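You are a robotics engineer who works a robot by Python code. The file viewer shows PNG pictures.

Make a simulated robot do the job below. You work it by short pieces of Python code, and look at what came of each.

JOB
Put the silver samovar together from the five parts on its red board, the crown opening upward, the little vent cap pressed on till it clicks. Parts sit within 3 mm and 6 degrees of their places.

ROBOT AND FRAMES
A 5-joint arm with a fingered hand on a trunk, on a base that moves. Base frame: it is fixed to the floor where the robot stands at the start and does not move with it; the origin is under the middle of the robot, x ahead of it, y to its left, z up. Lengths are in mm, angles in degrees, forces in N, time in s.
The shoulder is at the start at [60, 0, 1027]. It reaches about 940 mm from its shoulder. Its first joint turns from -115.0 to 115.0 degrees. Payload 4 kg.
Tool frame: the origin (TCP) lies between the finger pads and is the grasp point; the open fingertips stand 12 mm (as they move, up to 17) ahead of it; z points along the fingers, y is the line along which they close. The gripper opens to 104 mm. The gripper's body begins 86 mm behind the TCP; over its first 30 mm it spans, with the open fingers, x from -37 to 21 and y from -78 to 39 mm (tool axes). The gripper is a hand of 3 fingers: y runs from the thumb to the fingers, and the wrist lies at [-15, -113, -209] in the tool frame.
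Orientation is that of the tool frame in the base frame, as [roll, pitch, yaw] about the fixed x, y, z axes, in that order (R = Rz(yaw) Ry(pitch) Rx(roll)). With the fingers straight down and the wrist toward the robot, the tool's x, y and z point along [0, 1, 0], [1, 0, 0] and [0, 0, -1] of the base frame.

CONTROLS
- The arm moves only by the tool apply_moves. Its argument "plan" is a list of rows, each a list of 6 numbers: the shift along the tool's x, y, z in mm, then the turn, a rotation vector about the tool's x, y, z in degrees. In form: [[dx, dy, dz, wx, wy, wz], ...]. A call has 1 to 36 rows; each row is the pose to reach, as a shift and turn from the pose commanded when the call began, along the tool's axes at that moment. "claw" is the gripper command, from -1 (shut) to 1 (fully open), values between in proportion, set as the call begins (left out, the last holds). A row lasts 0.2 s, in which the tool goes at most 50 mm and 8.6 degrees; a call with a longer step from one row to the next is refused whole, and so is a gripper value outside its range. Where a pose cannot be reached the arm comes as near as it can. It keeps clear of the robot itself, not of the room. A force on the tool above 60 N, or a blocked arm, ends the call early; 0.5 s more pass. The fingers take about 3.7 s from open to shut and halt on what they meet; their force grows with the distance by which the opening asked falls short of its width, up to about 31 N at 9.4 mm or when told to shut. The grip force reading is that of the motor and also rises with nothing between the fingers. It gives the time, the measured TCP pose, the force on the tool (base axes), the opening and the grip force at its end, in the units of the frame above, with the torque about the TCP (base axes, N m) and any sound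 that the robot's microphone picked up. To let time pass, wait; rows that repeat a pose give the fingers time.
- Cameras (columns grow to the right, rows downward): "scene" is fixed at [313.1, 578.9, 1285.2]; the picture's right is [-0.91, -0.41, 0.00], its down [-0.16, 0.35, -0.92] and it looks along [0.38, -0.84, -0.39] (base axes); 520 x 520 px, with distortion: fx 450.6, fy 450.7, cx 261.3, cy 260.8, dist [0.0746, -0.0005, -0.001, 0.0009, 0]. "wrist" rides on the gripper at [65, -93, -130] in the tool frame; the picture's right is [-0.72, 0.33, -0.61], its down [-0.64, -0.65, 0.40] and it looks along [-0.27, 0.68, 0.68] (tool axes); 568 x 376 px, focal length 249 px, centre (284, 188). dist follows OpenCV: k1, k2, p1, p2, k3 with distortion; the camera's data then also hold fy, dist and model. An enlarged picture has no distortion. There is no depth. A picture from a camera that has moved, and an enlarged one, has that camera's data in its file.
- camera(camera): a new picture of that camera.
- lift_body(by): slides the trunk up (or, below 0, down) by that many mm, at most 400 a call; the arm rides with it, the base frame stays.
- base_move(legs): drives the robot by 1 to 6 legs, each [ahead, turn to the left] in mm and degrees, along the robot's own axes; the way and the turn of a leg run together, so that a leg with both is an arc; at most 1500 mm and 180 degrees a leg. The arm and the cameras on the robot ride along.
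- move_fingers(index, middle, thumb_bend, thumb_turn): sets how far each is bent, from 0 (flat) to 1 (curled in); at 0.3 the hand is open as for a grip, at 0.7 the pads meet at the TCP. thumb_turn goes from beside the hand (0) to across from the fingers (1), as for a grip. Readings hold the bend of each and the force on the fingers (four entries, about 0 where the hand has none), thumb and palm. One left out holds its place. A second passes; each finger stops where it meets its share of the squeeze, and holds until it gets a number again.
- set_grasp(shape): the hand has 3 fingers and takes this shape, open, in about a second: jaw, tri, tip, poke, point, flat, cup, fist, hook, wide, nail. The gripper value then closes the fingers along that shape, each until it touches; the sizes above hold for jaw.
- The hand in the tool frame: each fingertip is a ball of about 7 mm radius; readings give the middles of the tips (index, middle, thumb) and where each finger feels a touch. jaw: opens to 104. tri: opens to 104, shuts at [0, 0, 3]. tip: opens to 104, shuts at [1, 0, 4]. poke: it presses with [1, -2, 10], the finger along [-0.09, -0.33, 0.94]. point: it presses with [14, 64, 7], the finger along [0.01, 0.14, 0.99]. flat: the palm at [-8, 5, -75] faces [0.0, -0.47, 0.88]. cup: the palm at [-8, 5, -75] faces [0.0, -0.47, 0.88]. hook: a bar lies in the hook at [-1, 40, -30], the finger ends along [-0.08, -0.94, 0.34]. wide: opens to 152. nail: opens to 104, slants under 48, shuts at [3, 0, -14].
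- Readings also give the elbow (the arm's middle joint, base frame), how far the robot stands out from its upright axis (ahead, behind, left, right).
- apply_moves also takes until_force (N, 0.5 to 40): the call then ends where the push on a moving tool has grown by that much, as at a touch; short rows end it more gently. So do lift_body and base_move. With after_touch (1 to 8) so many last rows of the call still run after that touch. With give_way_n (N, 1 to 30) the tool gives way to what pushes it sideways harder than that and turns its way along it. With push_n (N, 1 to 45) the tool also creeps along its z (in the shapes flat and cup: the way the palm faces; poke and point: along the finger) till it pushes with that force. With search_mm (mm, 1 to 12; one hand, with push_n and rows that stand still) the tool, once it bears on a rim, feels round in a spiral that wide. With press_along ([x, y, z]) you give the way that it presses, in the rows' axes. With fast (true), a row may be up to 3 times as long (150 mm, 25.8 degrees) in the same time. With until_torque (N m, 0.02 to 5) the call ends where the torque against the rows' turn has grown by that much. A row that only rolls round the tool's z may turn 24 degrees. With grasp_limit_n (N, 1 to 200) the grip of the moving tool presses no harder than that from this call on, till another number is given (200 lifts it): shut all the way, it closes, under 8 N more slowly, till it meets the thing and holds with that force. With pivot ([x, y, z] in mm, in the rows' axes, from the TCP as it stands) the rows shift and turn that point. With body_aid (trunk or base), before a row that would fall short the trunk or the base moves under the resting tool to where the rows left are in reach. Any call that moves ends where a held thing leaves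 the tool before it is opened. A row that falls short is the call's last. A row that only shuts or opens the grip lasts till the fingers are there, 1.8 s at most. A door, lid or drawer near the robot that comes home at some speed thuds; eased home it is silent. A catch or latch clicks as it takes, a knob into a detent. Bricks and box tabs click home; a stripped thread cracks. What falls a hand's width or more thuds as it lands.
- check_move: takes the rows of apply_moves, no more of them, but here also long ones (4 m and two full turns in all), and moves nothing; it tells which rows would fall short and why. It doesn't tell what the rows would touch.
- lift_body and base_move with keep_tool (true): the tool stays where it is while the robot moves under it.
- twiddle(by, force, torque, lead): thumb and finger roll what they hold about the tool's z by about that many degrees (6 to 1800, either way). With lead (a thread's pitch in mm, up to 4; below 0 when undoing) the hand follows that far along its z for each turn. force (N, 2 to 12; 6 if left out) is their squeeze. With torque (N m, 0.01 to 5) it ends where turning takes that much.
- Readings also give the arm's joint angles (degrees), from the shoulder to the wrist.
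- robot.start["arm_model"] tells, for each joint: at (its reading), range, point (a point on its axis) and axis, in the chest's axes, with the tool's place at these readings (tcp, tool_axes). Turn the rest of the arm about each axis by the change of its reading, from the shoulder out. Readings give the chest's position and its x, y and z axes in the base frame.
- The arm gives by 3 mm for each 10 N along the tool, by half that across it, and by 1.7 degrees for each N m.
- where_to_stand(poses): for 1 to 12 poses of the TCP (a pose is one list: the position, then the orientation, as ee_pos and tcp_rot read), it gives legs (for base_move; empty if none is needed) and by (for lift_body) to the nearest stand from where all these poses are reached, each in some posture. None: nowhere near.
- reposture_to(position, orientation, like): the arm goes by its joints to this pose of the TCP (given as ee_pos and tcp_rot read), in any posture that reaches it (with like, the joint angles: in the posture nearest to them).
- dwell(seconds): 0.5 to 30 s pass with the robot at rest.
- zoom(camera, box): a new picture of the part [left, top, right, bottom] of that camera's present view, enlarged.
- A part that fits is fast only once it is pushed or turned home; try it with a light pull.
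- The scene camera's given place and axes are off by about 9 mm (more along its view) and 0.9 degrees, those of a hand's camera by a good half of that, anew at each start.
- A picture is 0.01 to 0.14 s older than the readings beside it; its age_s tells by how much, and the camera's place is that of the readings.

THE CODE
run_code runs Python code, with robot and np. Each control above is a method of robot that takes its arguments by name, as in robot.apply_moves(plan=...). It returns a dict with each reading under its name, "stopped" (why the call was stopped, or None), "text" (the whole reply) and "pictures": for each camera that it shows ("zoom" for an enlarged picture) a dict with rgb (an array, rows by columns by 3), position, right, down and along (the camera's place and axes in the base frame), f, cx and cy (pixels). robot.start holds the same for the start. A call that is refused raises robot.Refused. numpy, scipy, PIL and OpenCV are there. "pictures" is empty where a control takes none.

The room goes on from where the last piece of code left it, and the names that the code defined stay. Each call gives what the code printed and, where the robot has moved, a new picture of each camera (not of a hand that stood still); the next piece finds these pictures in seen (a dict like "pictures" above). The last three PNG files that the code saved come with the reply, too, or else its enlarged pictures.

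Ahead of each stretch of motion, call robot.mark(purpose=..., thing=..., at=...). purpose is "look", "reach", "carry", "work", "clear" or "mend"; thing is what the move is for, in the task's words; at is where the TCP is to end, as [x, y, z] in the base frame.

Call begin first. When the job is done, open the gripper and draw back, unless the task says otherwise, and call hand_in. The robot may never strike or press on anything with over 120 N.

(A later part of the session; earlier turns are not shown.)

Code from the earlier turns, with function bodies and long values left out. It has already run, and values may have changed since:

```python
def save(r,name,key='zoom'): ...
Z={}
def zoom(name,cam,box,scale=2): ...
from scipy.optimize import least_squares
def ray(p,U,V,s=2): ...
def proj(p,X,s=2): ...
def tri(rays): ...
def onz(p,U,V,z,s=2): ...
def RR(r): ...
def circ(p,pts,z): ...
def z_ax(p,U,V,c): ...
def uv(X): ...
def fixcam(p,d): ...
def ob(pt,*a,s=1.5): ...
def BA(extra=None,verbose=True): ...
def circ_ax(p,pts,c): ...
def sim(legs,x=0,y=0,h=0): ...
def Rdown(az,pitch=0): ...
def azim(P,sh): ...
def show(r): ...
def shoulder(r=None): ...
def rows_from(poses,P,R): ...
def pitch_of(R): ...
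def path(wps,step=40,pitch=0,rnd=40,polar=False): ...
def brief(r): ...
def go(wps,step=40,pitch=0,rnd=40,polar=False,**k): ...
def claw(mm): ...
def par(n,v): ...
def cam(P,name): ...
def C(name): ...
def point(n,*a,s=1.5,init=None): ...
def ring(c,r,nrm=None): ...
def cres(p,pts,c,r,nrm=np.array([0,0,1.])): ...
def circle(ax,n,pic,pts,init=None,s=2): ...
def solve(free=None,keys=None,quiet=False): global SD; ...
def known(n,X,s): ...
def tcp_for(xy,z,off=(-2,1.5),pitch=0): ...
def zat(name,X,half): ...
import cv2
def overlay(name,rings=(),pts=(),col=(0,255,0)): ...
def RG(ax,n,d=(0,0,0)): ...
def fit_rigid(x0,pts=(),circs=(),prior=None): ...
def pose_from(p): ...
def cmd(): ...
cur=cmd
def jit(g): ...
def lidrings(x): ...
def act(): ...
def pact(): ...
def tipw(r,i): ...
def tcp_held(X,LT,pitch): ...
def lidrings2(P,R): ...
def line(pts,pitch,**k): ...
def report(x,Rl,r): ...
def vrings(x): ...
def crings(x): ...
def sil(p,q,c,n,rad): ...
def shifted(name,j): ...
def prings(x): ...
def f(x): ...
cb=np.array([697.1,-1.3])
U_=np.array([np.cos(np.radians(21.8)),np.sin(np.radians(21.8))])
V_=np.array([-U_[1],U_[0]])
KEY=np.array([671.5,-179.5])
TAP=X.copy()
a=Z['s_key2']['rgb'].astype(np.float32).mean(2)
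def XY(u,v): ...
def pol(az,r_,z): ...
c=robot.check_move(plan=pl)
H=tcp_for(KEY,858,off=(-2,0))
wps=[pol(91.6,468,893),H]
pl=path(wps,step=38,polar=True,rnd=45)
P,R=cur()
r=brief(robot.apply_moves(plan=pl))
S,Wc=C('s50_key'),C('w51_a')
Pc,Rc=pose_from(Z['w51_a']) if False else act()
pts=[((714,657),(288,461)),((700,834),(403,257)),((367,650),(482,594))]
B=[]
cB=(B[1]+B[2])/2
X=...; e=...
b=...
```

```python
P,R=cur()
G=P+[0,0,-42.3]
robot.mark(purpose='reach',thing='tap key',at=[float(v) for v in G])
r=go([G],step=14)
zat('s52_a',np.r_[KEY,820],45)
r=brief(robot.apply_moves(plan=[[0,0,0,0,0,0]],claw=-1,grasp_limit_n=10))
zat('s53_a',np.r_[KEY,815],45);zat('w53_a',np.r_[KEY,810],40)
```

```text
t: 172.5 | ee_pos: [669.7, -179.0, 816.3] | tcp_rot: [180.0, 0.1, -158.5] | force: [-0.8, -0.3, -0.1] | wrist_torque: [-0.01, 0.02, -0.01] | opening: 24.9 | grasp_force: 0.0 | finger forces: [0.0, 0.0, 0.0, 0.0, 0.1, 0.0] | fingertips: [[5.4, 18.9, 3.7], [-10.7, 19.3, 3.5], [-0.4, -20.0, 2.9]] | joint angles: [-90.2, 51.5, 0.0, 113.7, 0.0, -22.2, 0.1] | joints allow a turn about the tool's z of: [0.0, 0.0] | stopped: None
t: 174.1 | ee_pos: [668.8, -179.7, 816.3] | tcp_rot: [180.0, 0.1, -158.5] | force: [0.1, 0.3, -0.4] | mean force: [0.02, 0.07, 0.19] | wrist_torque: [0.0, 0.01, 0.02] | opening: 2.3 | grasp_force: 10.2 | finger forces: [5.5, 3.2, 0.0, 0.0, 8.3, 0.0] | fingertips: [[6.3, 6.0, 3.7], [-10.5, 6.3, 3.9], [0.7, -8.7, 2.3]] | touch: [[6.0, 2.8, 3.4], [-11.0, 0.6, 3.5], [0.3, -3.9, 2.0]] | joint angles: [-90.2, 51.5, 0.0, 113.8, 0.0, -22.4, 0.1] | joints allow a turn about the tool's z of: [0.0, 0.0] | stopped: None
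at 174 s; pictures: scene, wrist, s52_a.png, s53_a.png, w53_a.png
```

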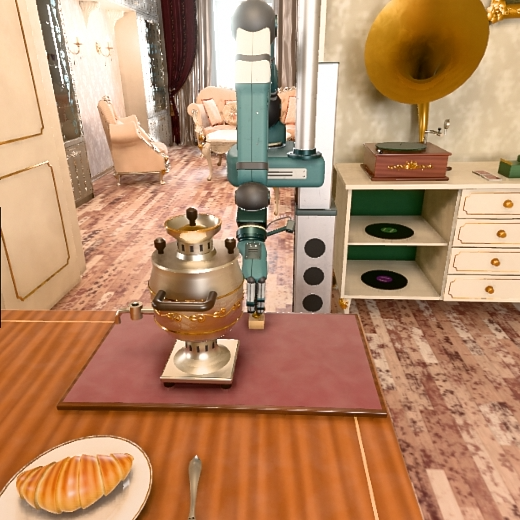

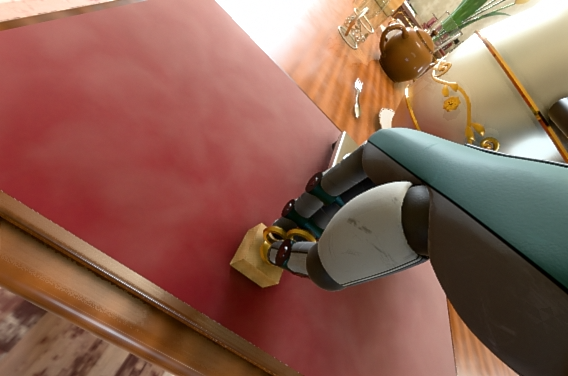

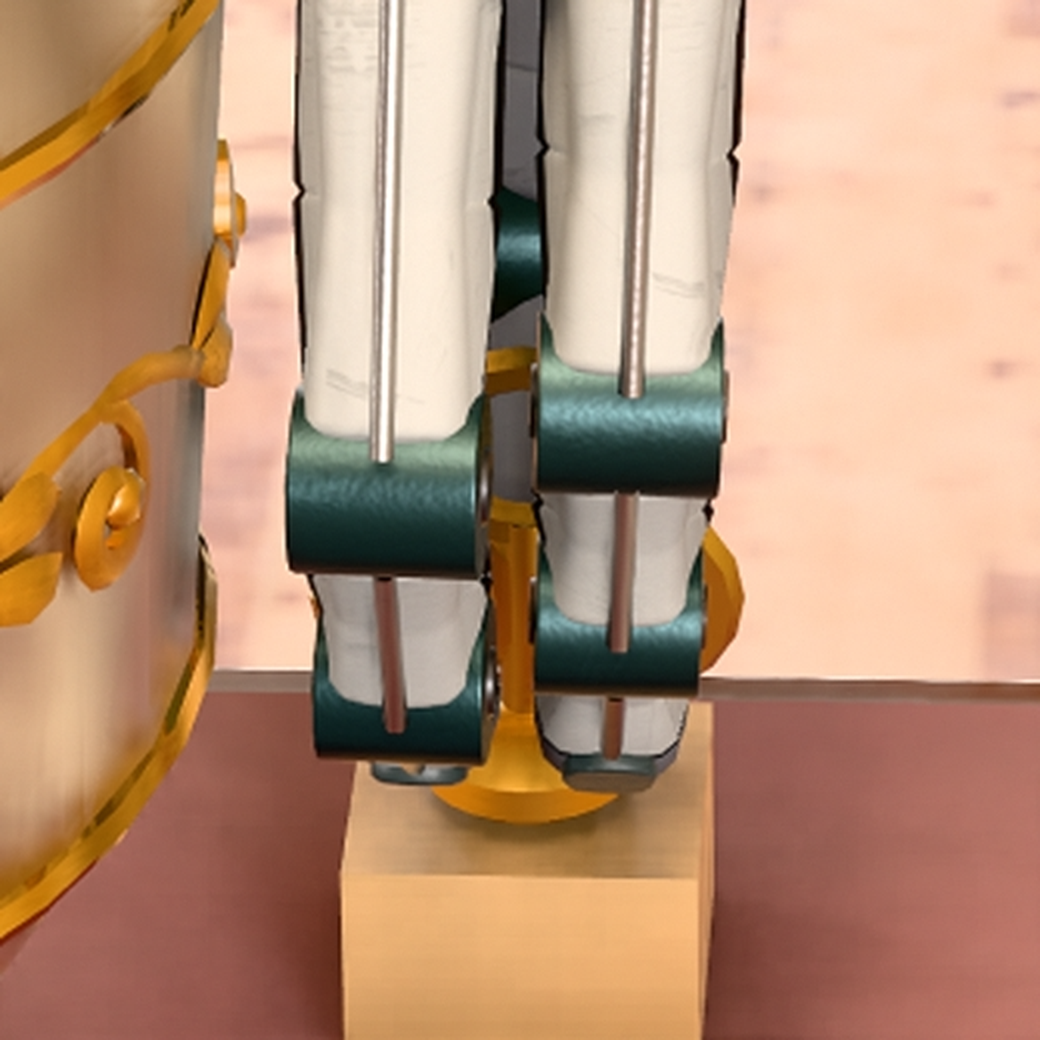

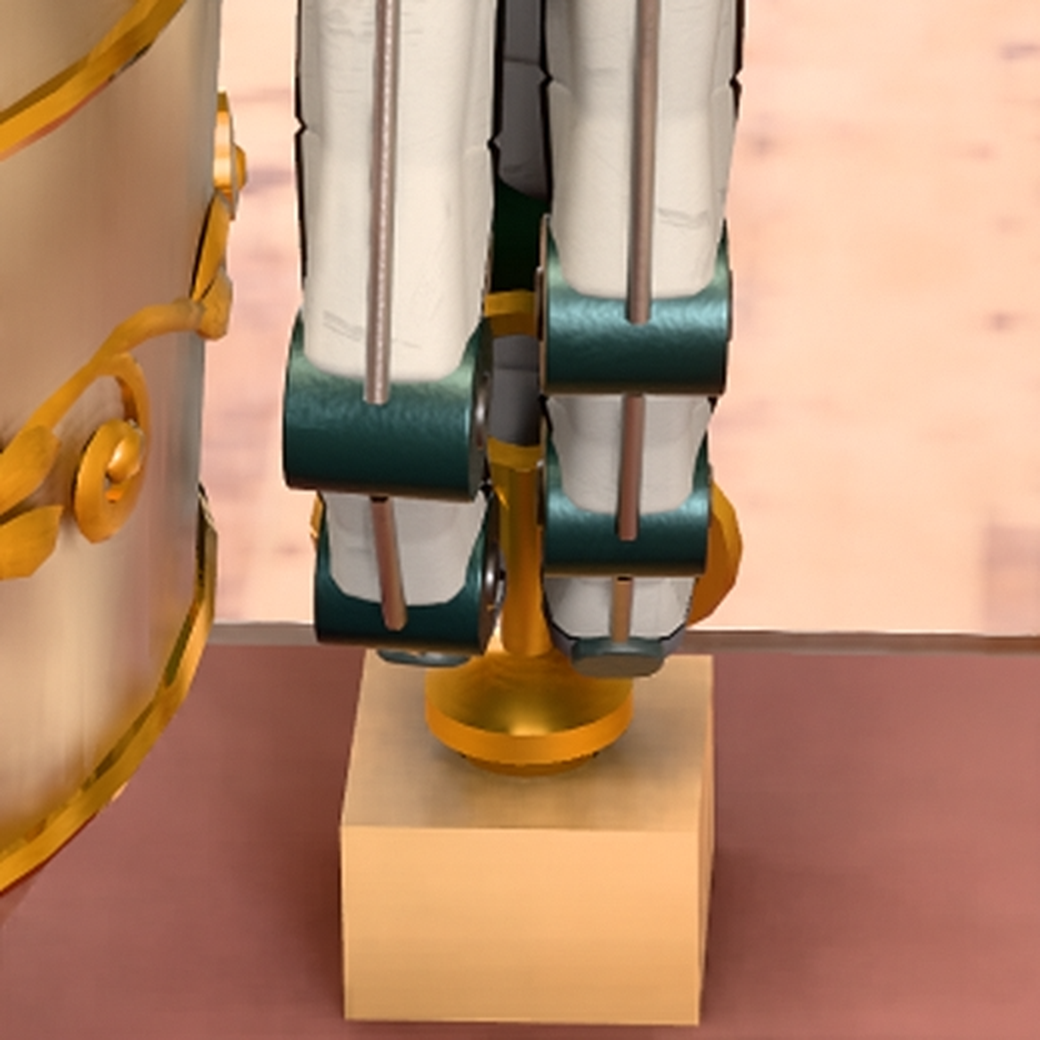

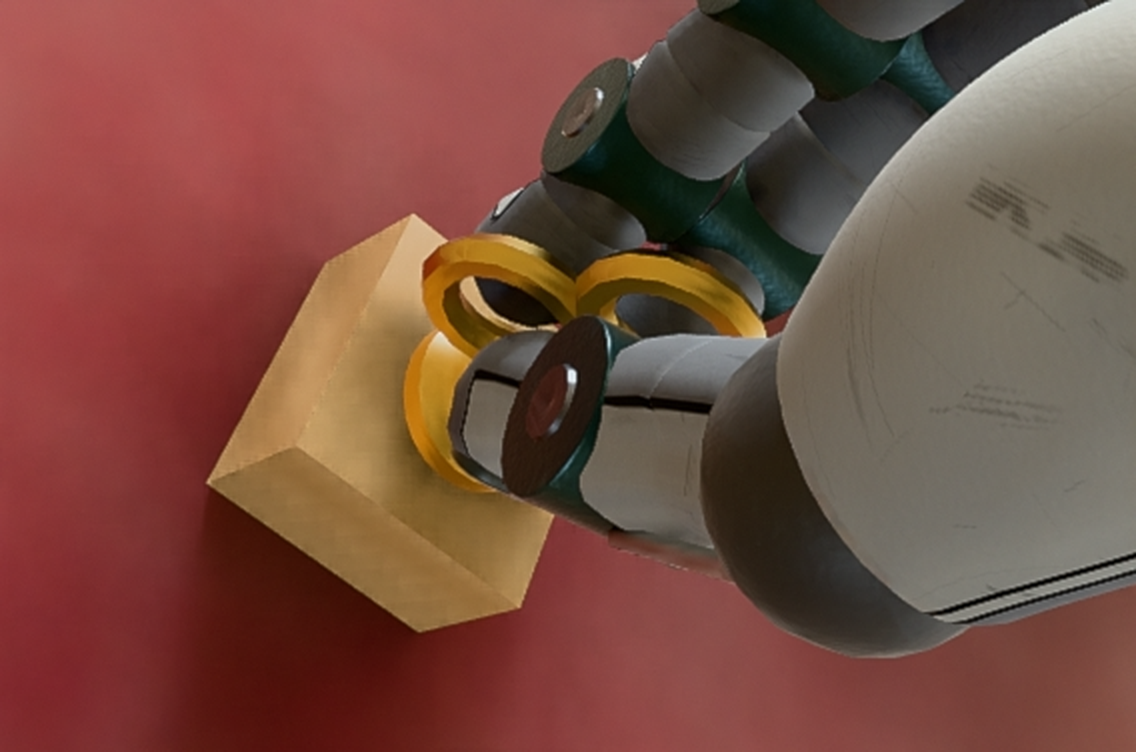

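```python
P,R=cur();GK=P.copy()
robot.mark(purpose='carry',thing='tap key',at=[800.0,37.8,925.0])
r=line([P+[0,0,z] for z in (3,9,16,24,33,42)],0)
zat('s54_a',np.r_[KEY,832],45);zat('w54_a',np.r_[KEY,835],35)
```

```text
t: 175.7 | ee_pos: [668.5, -180.8, 857.2] | tcp_rot: [179.8, 0.0, -158.5] | force: [0.1, -0.3, 0.1] | wrist_torque: [0.01, -0.02, -0.01] | opening: 1.5 | grasp_force: 9.7 | finger forces: [5.4, 3.6, 0.0, 0.0, 8.7, 0.1] | fingertips: [[6.3, 6.0, 3.7], [-11.9, 5.5, 4.2], [0.1, -8.6, 2.6]] | touch: [[7.3, 0.8, 4.2], [-11.3, 1.4, 3.8], [-0.6, -3.8, 2.8]] | joint angles: [-90.2, 44.9, 0.0, 116.5, 0.0, -18.5, 0.1] | joints allow a turn about the tool's z of: [0.0, 0.0] | stopped: None
at 176 s; pictures: scene, wrist, s54_a.png, w54_a.png
```

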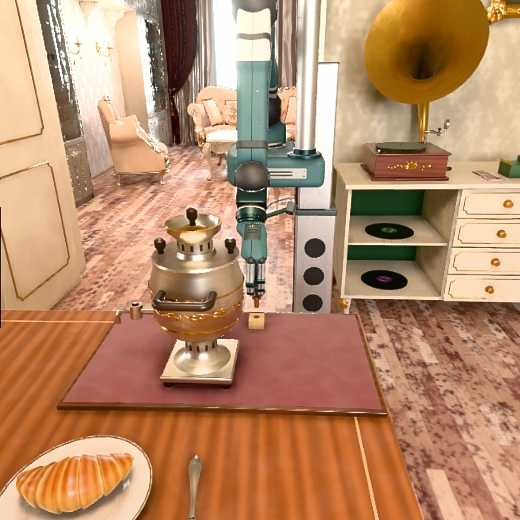

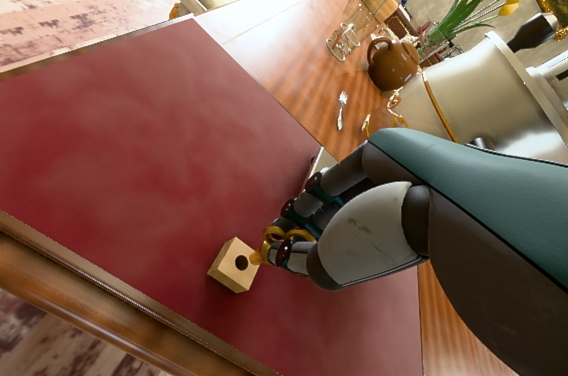

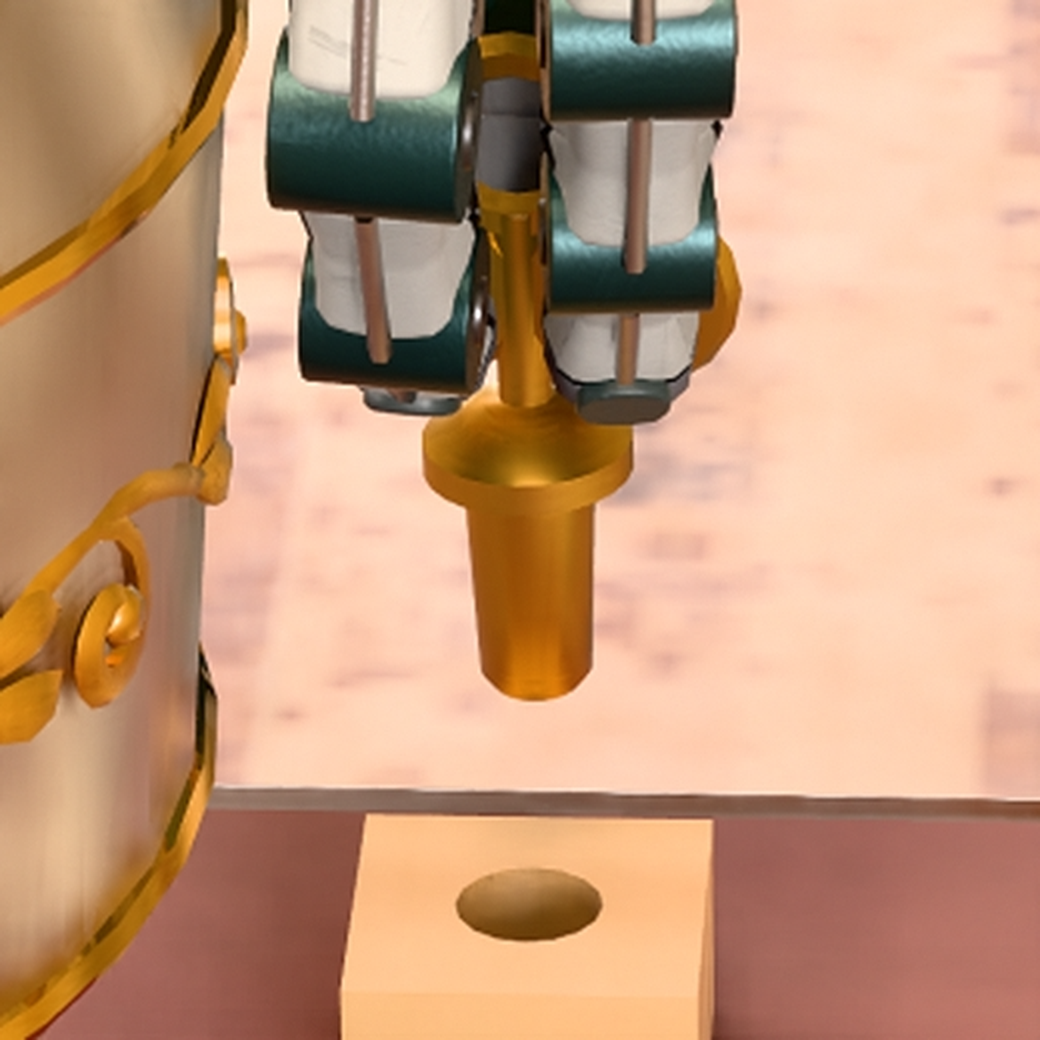

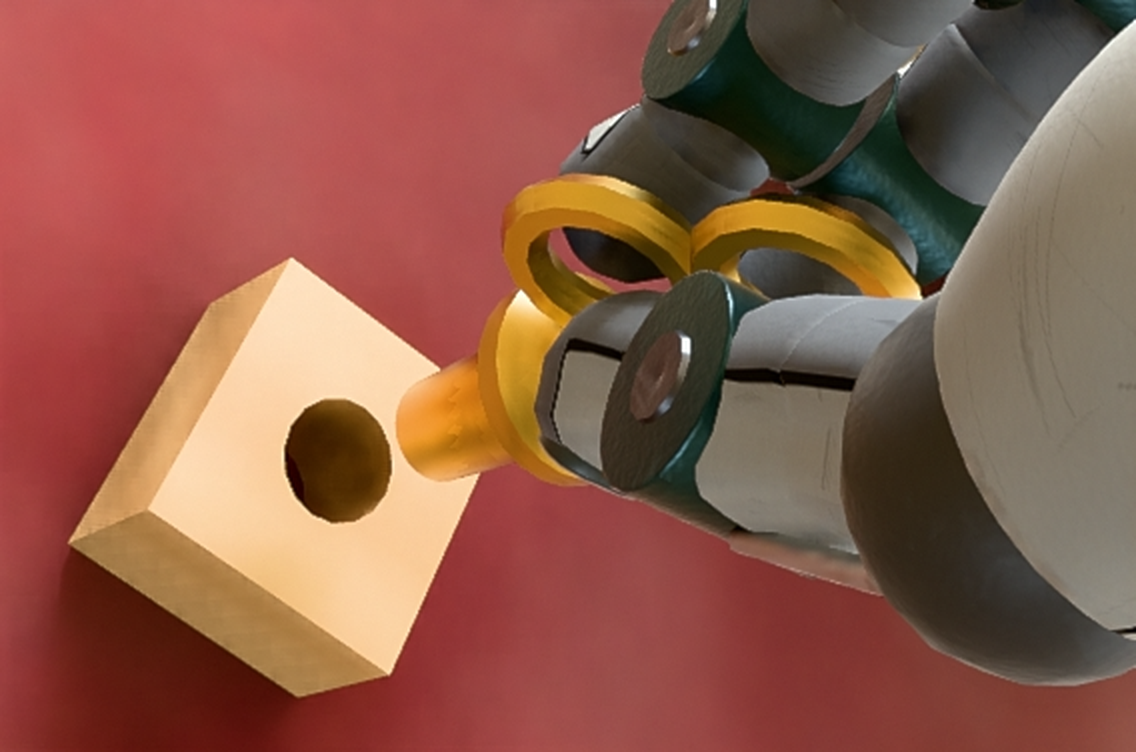

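```python
Pc,Rc=act()
WPEG=[(397,425),(402,398),(415,383),(401,450),(415,471),(435,480)]
WFL=[(478,362),(484,330),(497,305),(482,400),(497,436),(520,465),(550,482)]
SFL=[(424,470),(440,494),(480,511),(528,516),(580,508),(615,493),(632,470)]
SPEG=[(482,667),(592,665),(536,694)]
def keyfit(sn,wn,SFL,SPEG,WFL,WPEG,x0):
    S,Wc=C(sn),C(wn)
    def f(x):
        n=x[:3]-x[3:6];n/=np.linalg.norm(n)
        return np.r_[cres(S,SFL,x[:3],x[6],n),cres(Wc,WFL,x[:3],x[6],n),cres(S,SPEG,x[3:6],x[7],n),cres(Wc,WPEG,x[3:6],x[7],n)]
    s=least_squares(f,x0);print(s.x,np.round(s.fun,1));return s.x
x=keyfit('s54_a','w54_a',SFL,SPEG,WFL,WPEG,np.r_[KEY,836,KEY,817,9,5])
print('flange',Rc.T@(x[:3]-Pc),'peg',Rc.T@(x[3:6]-Pc),Pc,cur()[0])
n=x[3:6]-x[:3];print('tilt tool x,y',np.degrees(np.arcsin((Rc.T@n/np.linalg.norm(n))[:2])))
Xh,e=tri([ray(C('s54_a'),529,904),ray(C('w54_a'),338,460)]);print('hole',Xh,e,Rc.T@(Xh-Pc))
Xt,e=tri([ray(C('s54_a'),517,135),ray(C('w54_a'),808,283)]);print('top ring',Xt,e,Rc.T@(Xt-Pc))
print(uv(shoulder()),uv(TAP))
print(robot.start['arm_model'])
```

```text
[ 671.37 -181.07  835.86  671.15 -181.59  815.27    9.36    4.97] [-0.1 -0.8 -0.5  0.2  0.3  1.5  0.  -0.7 -0.6  0.2 -0.6 -0.4  0.8  0.8 -0.7  0.5  0.5 -1.9 -0.3  0.7 -0.3  1.   0.4]
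flange [-2.56 -2.15 21.65] peg [-2.17 -2.57 42.24] [ 668.21 -180.01  857.51] [ 669.58 -180.27  857.6 ]
tilt tool x,y [ 1.07 -1.17]
hole [ 671.07 -179.12  791.99] [0.020097897586118244, 0.020097897586177284] [-3.01 -0.25 65.52]
top ring [ 671.6  -179.88  869.16] [0.18189548585331558, 0.1818954858532404] [ -3.2   -1.12 -11.65]
[ -80.5  -684.25] [112.26  -2.04]
{'at': [33.54, 22.88, 0.0, 88.79, 0.0, 31.34, 0.68], 'range': [[-112.0, 112.0], [-18.0, 155.0], [0.0, 0.0], [2.0, 147.0], [0.0, 0.0], [-115.0, 115.0], [-172.0, 172.0]], 'point': [[60.0, 0.0, -99.9], [60.0, 0.0, 0.1], [93.0, -21.9, 93.9], [198.6, -91.9, 298.2], [298.1, -157.8, 291.0], [484.9, -281.6, 202.0], [520.0, -304.9, 146.1]], 'axis': [[0.0, 0.0, -1.0], [0.5525, 0.8335, 0.0], [0.0, 0.0, 0.0], [0.5525, 0.8335, 0.0], [0.0, 0.0, 0.0], [0.5525, 0.8335, 0.0], [0.5016, -0.3325, -0.7987]], 'slides': [False, False, False, False, False, False, False], 'tcp': [588.1, -331.4, -7.1], 'tool_axes': [[0.5604, 0.8282, 0.0072], [0.8282, -0.5604, -0.0001], [0.0039, 0.006, -1.0]]}
at 176 s; pictures: scene, wrist
```

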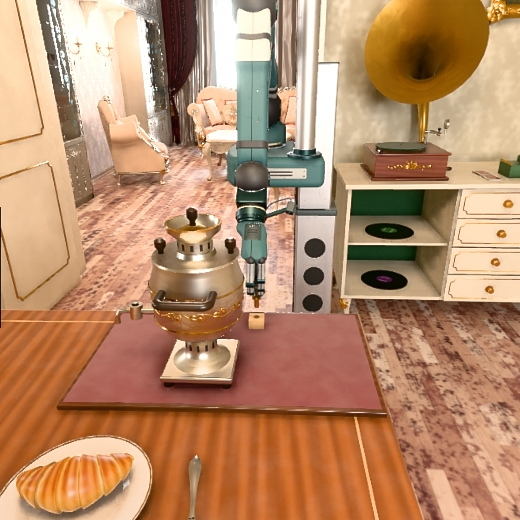

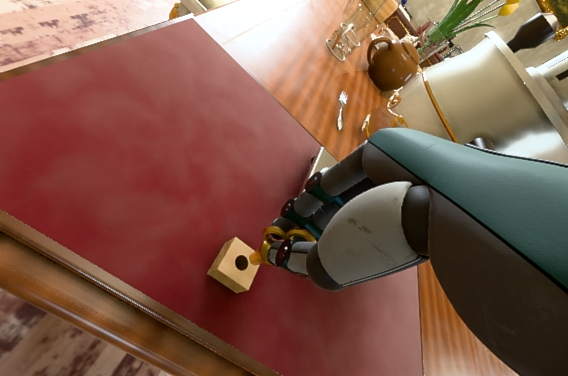

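```python
robot.mark(purpose='carry',thing='tap key',at=[799.1,40.1,924.0])
wps=[np.r_[XY(-92,-205),890],np.r_[XY(-92,-215),962]]
pl=path(wps,step=32,rnd=30);print(robot.check_move(plan=pl)['text'])
r=brief(robot.apply_moves(plan=pl))
if r['stopped'] is None and r['finger forces'][4]>5:
    r=show(robot.base_move(legs=[[207,0]]))
    print(uv(shoulder()),uv(cur()[0]))
    T=tcp_for(TAP[:2],958,off=(-2.2,-2.6));print(T,uv(T),azim(T,shoulder())-21.8)
    zat('w55_tap',TAP,40)
    Pc,Rc=act();zat('w55_a',Pc+Rc@[-2.5,-2,25],35);zat('s55_a',Pc+Rc@[-2.5,-2,20],45)
```

```text
every row is in reach
fingertips at the last pose, as now bent (base frame): [[684.0, -232.0, 958.0], [701.0, -225.0, 958.0], [695.0, -244.0, 959.0]]
t: 177.5 | ee_pos: [691.4, -235.3, 961.9] | tcp_rot: [179.8, 0.0, -158.5] | force: [0.6, 1.1, 0.4] | wrist_torque: [0.0, -0.02, 0.01] | opening: 1.5 | grasp_force: 9.5 | finger forces: [5.4, 3.9, 0.1, 0.1, 9.4, 0.1] | fingertips: [[6.3, 6.0, 3.7], [-10.9, 6.2, 5.1], [0.1, -8.6, 2.6]] | touch: [[6.7, 1.3, 4.1], [-10.7, 0.3, 4.2], [-0.7, -4.3, 2.6]] | joint angles: [-90.2, 23.0, 0.0, 131.2, 0.0, -11.2, 0.1] | joints allow a turn about the tool's z of: [0.0, 0.0] | stopped: None
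t: 179.5
ee_pos: [882.3, -159.6, 962.8]
tcp_rot: [179.9, 0.0, -158.5]
force: [-0.7, 1.4, -0.5]
wrist_torque: [-0.02, -0.04, -0.02]
opening: 1.5
grasp_force: 9.9
shape: jaw
bend: [0.7, 0.7, 0.68, 1.0]
finger forces: [5.3, 3.8, 0.0, 0.1, 9.3, 0.0]
fingertips: [[6.3, 6.0, 3.7], [-10.9, 6.2, 5.1], [0.1, -8.6, 2.6]]
touch: [[6.9, 0.2, 4.1], [-11.3, -0.4, 4.1], [-0.7, -4.0, 3.0]]
joint angles: [-90.2, 23.0, 0.0, 131.1, 0.0, -11.2, 0.1]
elbow: [1006.3, -436.2, 1476.5]
trunk travel left (down, up): [-690.0, 300.0]
robot x, y, heading: [1015.6, -612.8, 21.2]
stands out: [286.0, 286.0, 516.0, 326.0]
chest position: [1013.7, -612.6, 1176.9]
chest axes: [[0.931, 0.3651, 0.0004], [-0.3651, 0.931, -0.0002], [-0.0004, 0.0001, 1.0]]
[ 126.94 -685.56] [ 114.34 -215.99]
[799.08  40.09 958.  ] [110.06   0.56] 90.13232202965237
at 180 s; pictures: scene, wrist, w55_tap.png, w55_a.png, s55_a.png
```

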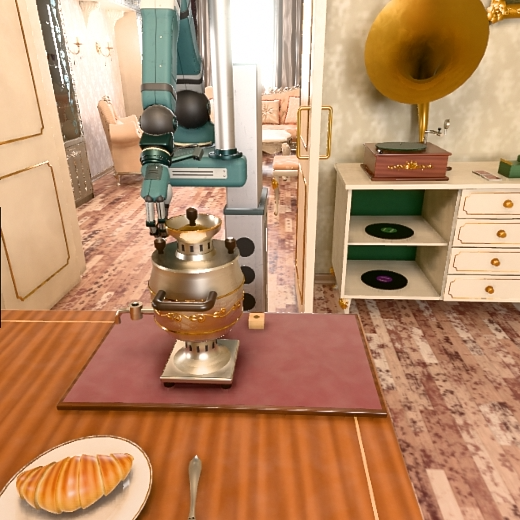

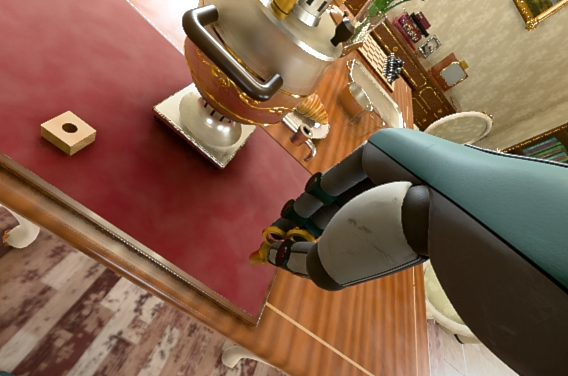

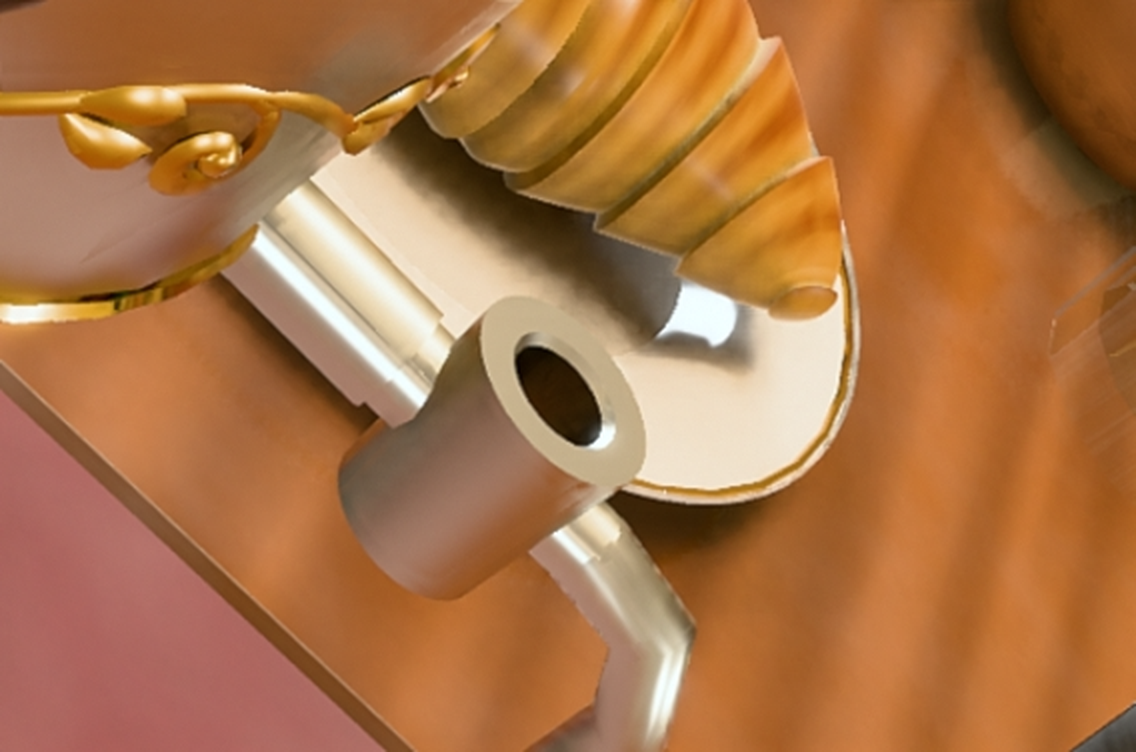

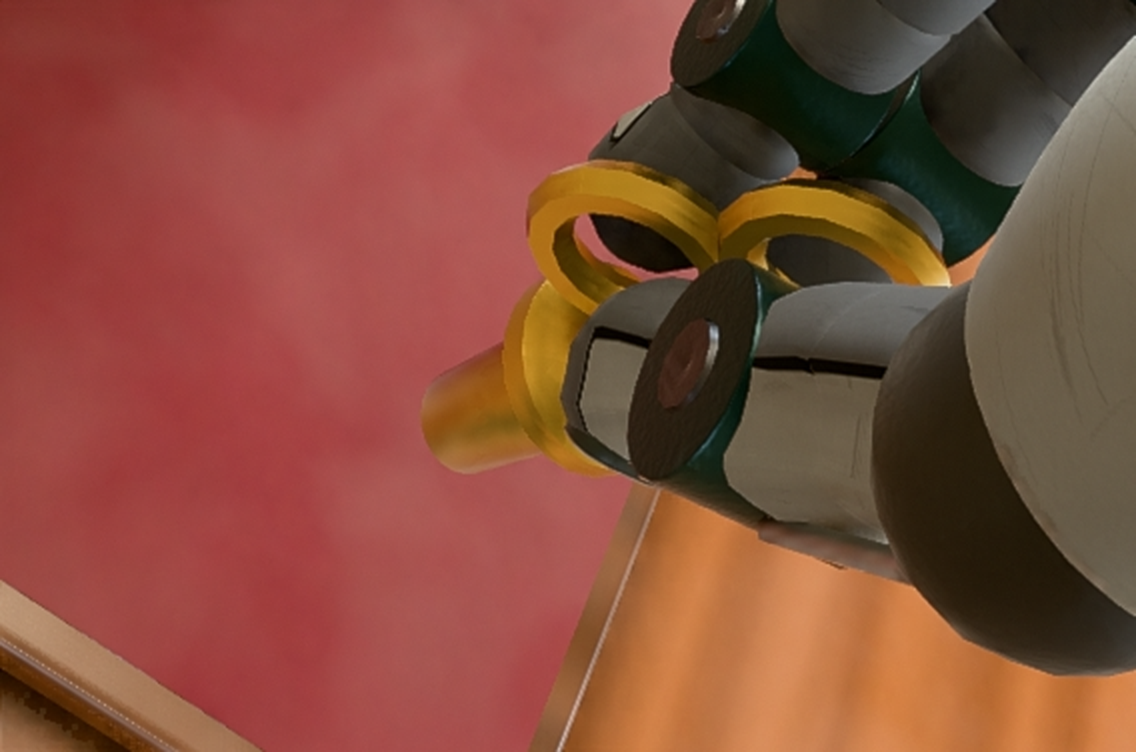

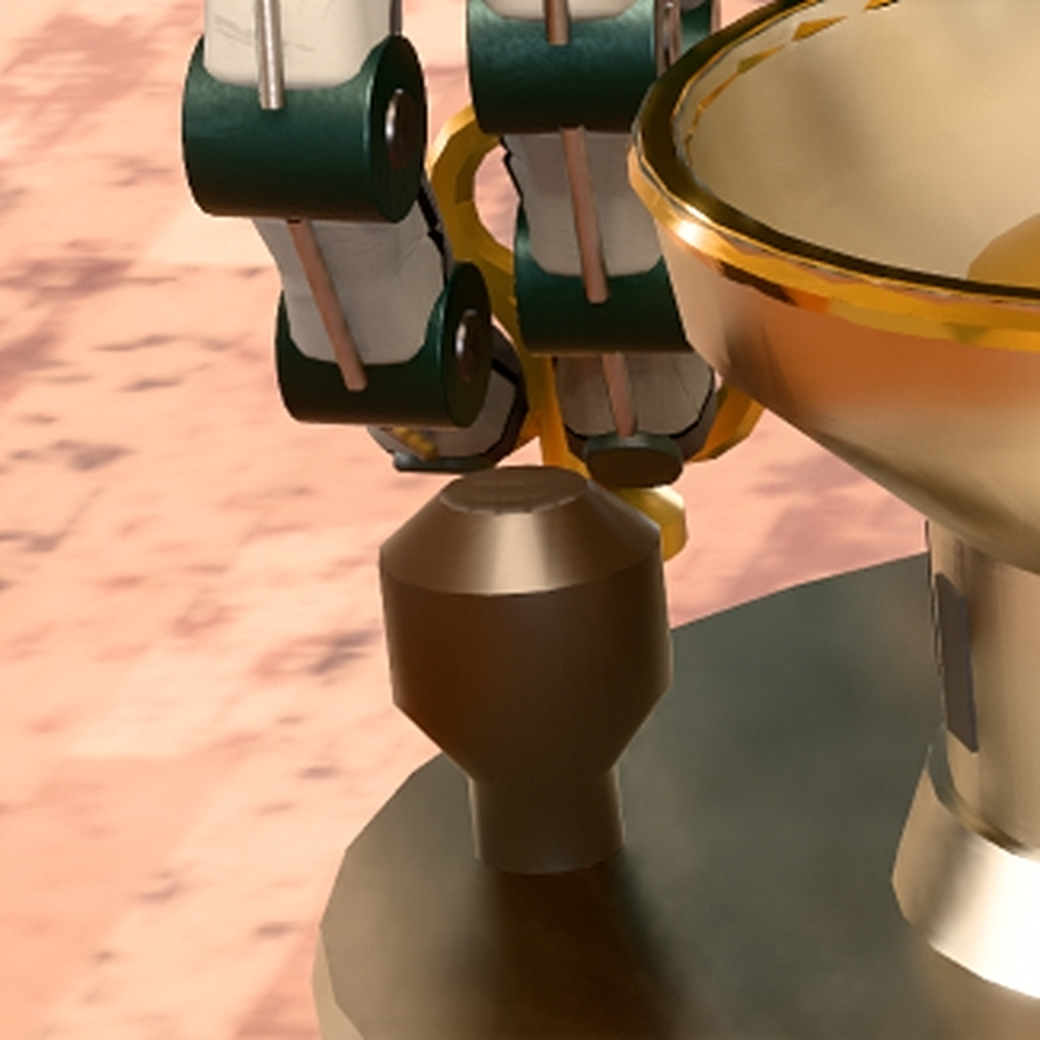

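```python
X,e=tri([ray(C('s_tap2'),550,490),ray(C('w55_tap'),564,391)]);print(X,uv(X),e)
TAP=(TAP+X)/2
T=tcp_for(TAP[:2],958,off=(-2.2,-2.6));print(T,uv(T))
pl=path([T],step=34);print(robot.check_move(plan=pl)['text'])
r=brief(robot.apply_moves(plan=pl))
Pc,Rc=pact()
zat('s56_a',TAP+[0,0,28],48);zat('w56_a',TAP+[0,0,22],32)
```

```text
[803.31  37.08 901.3 ] [112.87  -3.8 ] [0.28980399129656853, 0.2898039912968542]
[799.69  39.38 958.  ] [110.36  -0.32]
every row is in reach
fingertips at the last pose, as now bent (base frame): [[792.0, 43.0, 954.0], [808.0, 49.0, 954.0], [803.0, 31.0, 955.0]]
t: 181.7 | ee_pos: [799.7, 38.3, 956.2] | tcp_rot: [-179.8, -0.3, -158.3] | force: [0.3, -0.4, -0.3] | wrist_torque: [-0.03, 0.01, -0.03] | opening: 1.5 | grasp_force: 9.6 | finger forces: [5.5, 3.9, 0.0, 0.0, 9.3, 0.0] | fingertips: [[6.3, 6.0, 3.7], [-10.9, 6.2, 5.1], [0.1, -8.6, 2.6]] | touch: [[7.0, 1.4, 3.5], [-11.4, 0.3, 4.4], [0.1, -4.6, 3.2]] | joint angles: [-90.5, 48.9, 0.0, 82.3, 0.0, 11.9, 0.3] | joints allow a turn about the tool's z of: [0.0, 0.0] | stopped: None
by camera [799.02  40.28 957.68] [-179.93   -0.1  -158.34]
at 182 s; pictures: scene, wrist, s56_a.png, w56_a.png
```

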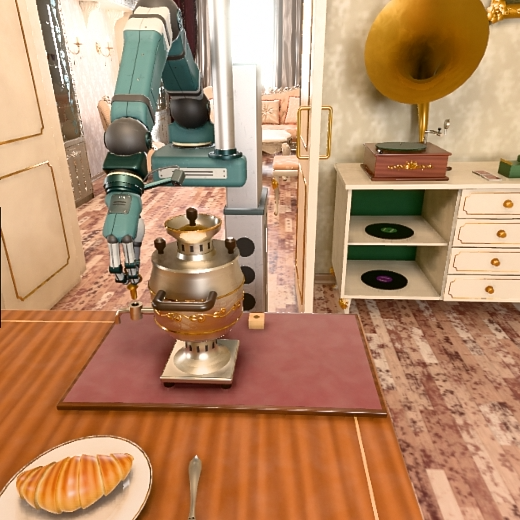

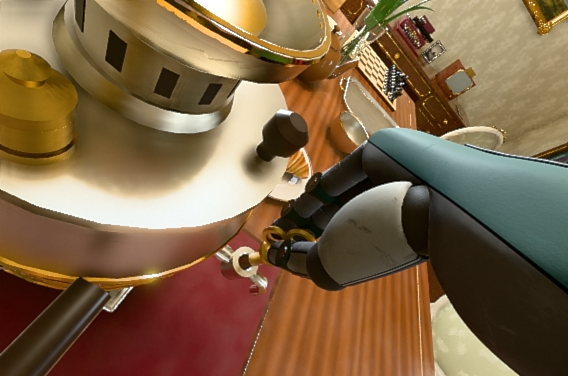

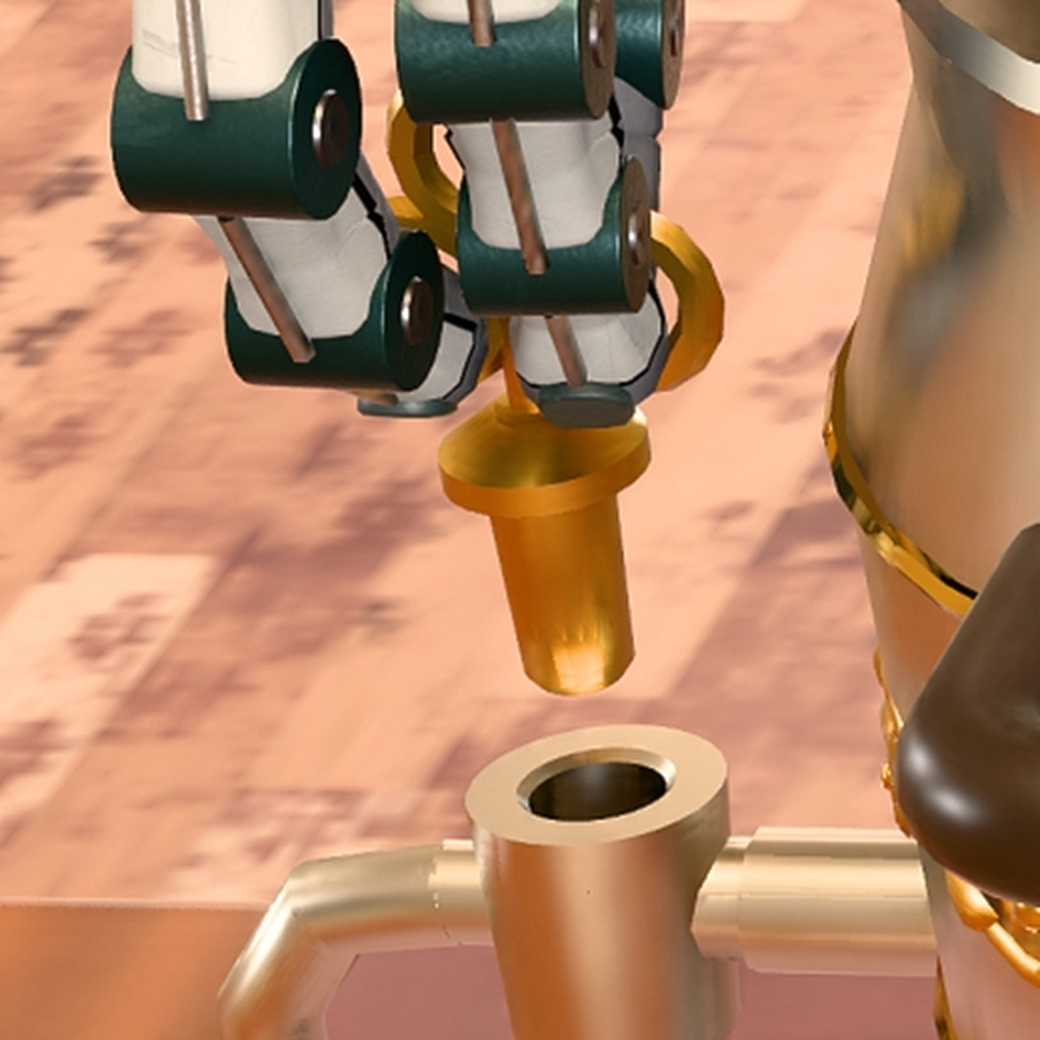

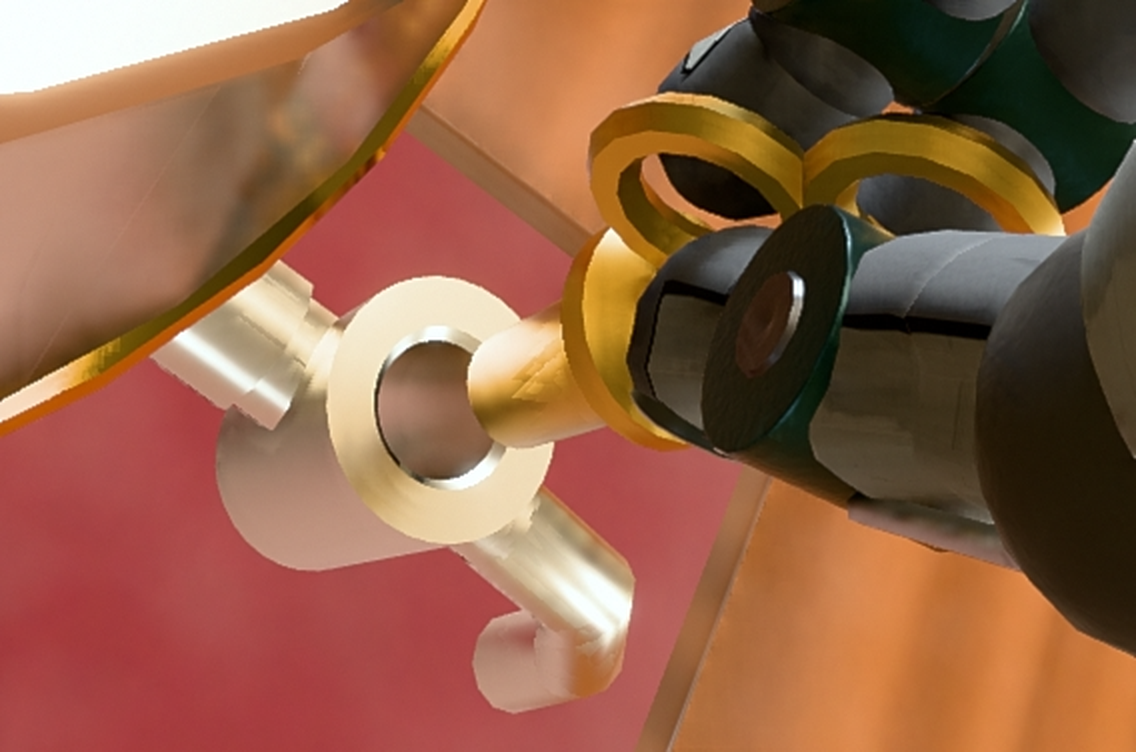

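```python
SFL=[(442,490),(465,508),(510,517),(560,511),(610,496),(640,476),(650,455)]
SPEG=[(524,671),(634,654),(583,686)]
WFL=[(561,315),(567,275),(583,246),(568,360),(586,402),(612,430),(645,446)]
WPEG=[(467,388),(472,355),(487,338),(472,413),(488,436),(510,447)]
x=keyfit('s56_a','w56_a',SFL,SPEG,WFL,WPEG,np.r_[TAP[:2],936,TAP[:2],916,9,5])
print('flange',Rc.T@(x[:3]-Pc),'peg',Rc.T@(x[3:6]-Pc))
n=x[3:6]-x[:3];n/=np.linalg.norm(n);print('tilt u,v',np.degrees(n[:2]@U_),np.degrees(n[:2]@V_))
ST=[(466,803),(490,765),(550,735),(630,724),(700,738),(728,770),(700,810),(640,836),(570,845),(500,834)]
WT=[(328,395),(345,335),(385,290),(435,275),(485,288),(515,312),(553,460),(535,503),(495,535),(450,544),(400,531),(355,487),(335,445)]
S,Wc=C('s56_a'),C('w56_a')
s=least_squares(lambda y:np.r_[cres(S,ST,y[:3],y[3]),cres(Wc,WT,y[:3],y[3])],np.r_[TAP,12]);print(s.x,np.round(s.fun,1))
SK=s.x[:3]
for nm,q in (('peg',x[3:6]),('flange',x[:3])):
    d=SK-q;print(nm,'to socket',d,'uv',d[:2]@U_,d[:2]@V_)
print('chamfer r',np.linalg.norm(onz(Wc,435,326,SK[2])-SK),np.linalg.norm(onz(Wc,447,490,SK[2])-SK))
```

```text
[802.36  39.01 935.68 802.23  38.18 915.15   9.41   5.06] [ 0.6 -0.8  0.5 -0.7  0.6  1.   0.3 -0.8 -0.2 -0.2 -1.   1.   0.8 -0.8 -0.3 -0.2 -0.1 -0.9  0.5  0.2  0.2  0.6 -0.1]
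flange [-2.67 -2.39 21.99] peg [-2.28 -3.09 42.53]
tilt u,v -1.193400349423659 -2.0130281318026118
[801.63  39.06 902.69  12.05] [-4.3 -3.4 -0.5 -0.3 -0.8  3.1  3.3  2.1 -0.3 -3.4 -0.6 -2.  -0.7  0.6  0.8  0.   2.1  4.6  2.4  0.3 -0.  -1.9 -1.4]
peg to socket [ -0.6    0.88 -12.46] uv -0.23196042917618853 1.0409067555703122
flange to socket [ -0.73   0.05 -32.99] uv -0.6600684611314359 0.31877397574268845
chamfer r 7.354153747529632 7.420476482342029
at 182 s; pictures: none, as the robot has not moved
```

```python
P,R=cur();d=np.r_[-0.5*U_+0.6*V_,0]
robot.mark(purpose='carry',thing='tap key',at=[float(v) for v in P+d+[0,0,-33.2]])
r=line([P+d+[0,0,-z] for z in (4,9,13,17,21,25,28,30.5,32,33.2)],0,until_force=3)
Pc,Rc=pact();print(cur()[0],P)
zat('s57_a',TAP+[0,0,15],42);zat('w57_a',TAP+[0,0,12],30)
```

```text
t: 184.2 | ee_pos: [798.1, 40.1, 925.2] | tcp_rot: [180.0, -0.1, -158.1] | force: [-0.1, 0.7, -1.1] | wrist_torque: [0.03, -0.01, 0.0] | opening: 1.5 | grasp_force: 9.9 | finger forces: [5.5, 3.9, 0.1, 0.1, 9.2, 0.0] | fingertips: [[6.3, 6.0, 3.7], [-11.4, 5.0, 4.5], [0.1, -8.6, 2.6]] | touch: [[6.5, 1.5, 3.7], [-10.8, -0.1, 4.3], [-0.1, -4.5, 3.9]] | joint angles: [-90.6, 52.4, 0.0, 81.8, 0.0, 8.9, 0.2] | joints allow a turn about the tool's z of: [0.0, 0.0] | stopped: None
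by camera [799.31  38.91 924.09] [-179.97   -0.05 -158.1 ]
[799.08  39.79 924.89] [799.97  39.34 958.16]
at 184 s; pictures: scene, wrist, s57_a.png, w57_a.png
```

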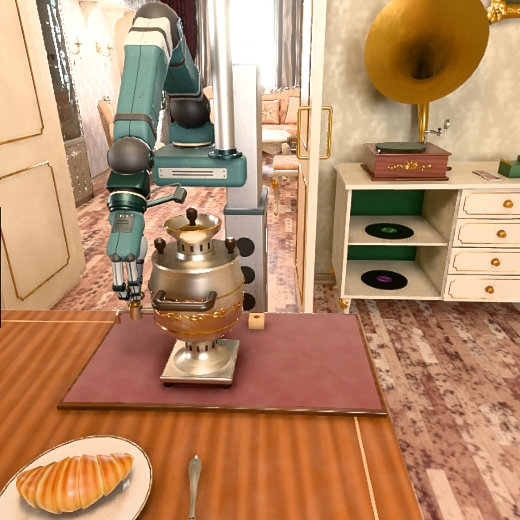

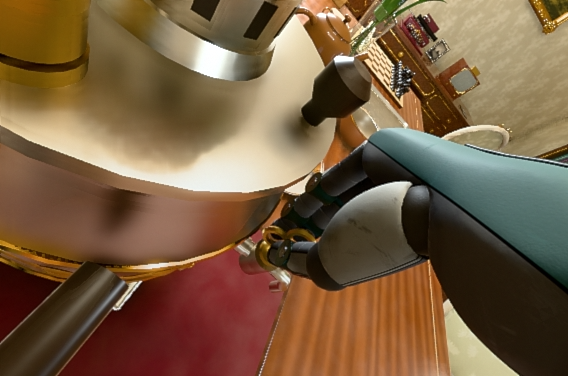

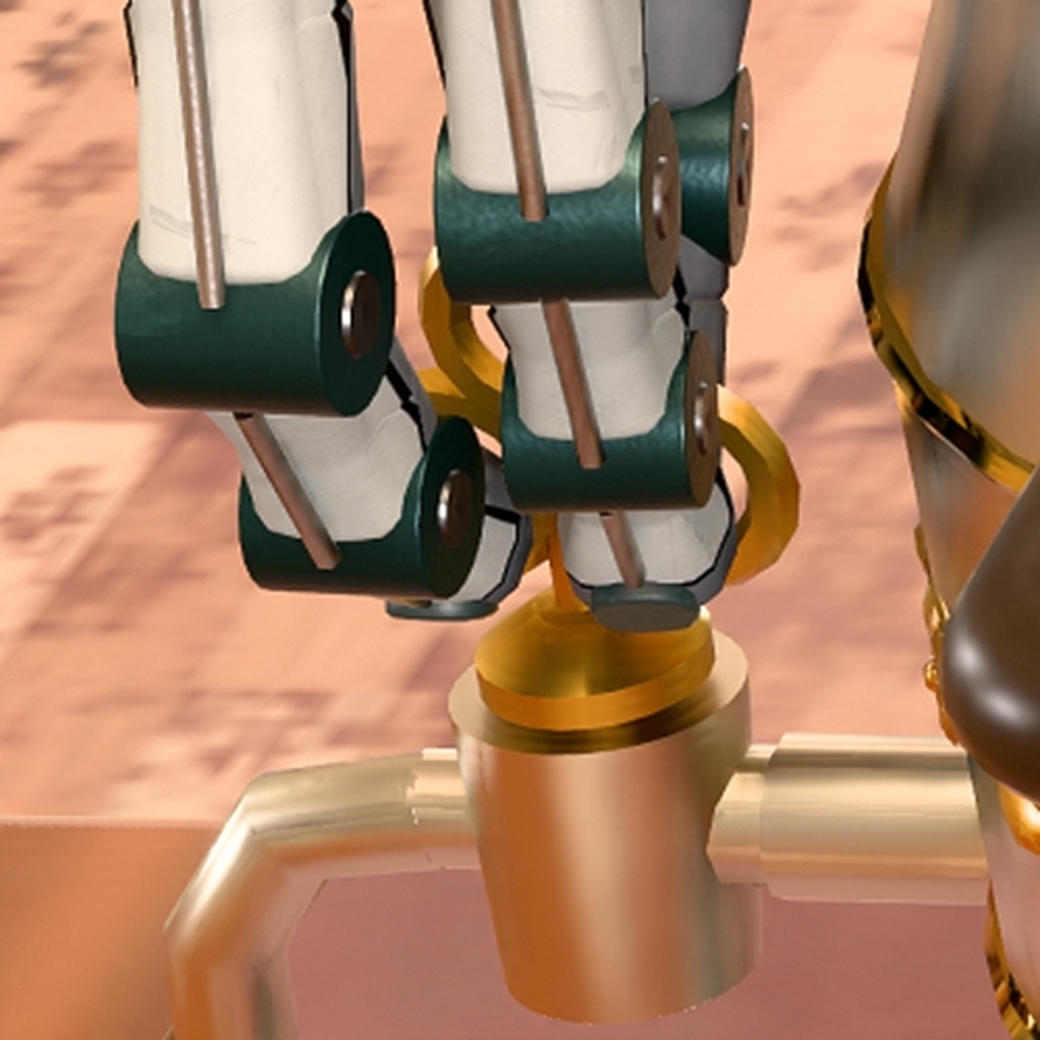

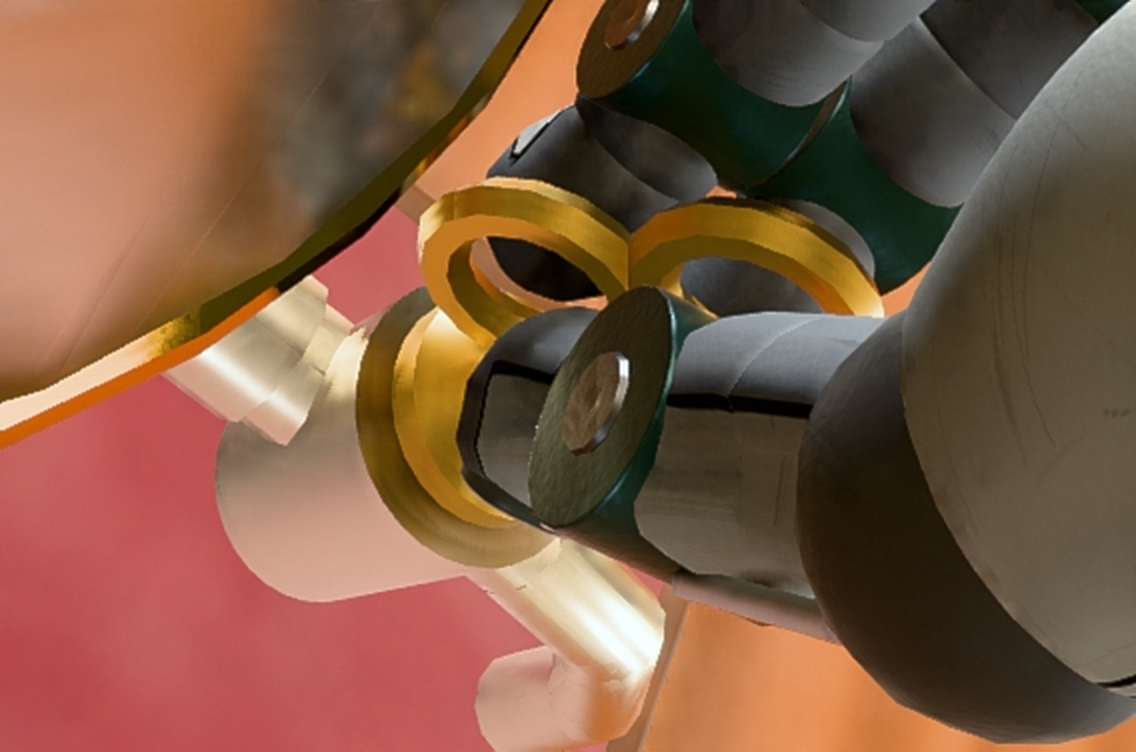

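```python
P,R=cur()
robot.mark(purpose='carry',thing='tap key',at=[float(v) for v in P+[0,0,-1.8]])
r=line([P+[0,0,-z] for z in (0.7,1.3,1.8)],0,until_force=3)
zat('s58_a',TAP+[0,0,10],30)
```

```text
t: 185.1 | ee_pos: [799.3, 38.6, 922.8] | tcp_rot: [180.0, -0.1, -158.1] | force: [0.2, 0.3, -0.4] | wrist_torque: [0.02, 0.01, 0.01] | opening: 1.5 | grasp_force: 10.1 | finger forces: [5.5, 4.0, 0.1, 0.0, 9.5, 0.0] | fingertips: [[6.3, 6.0, 3.7], [-11.4, 5.0, 4.5], [0.1, -8.6, 2.6]] | touch: [[7.6, 0.8, 3.3], [-10.3, -0.6, 4.3], [0.2, -4.0, 3.8]] | joint angles: [-90.6, 52.5, 0.0, 81.8, 0.0, 8.7, 0.2] | joints allow a turn about the tool's z of: [0.0, 0.0] | stopped: None
at 185 s; pictures: scene, wrist, s58_a.png
```

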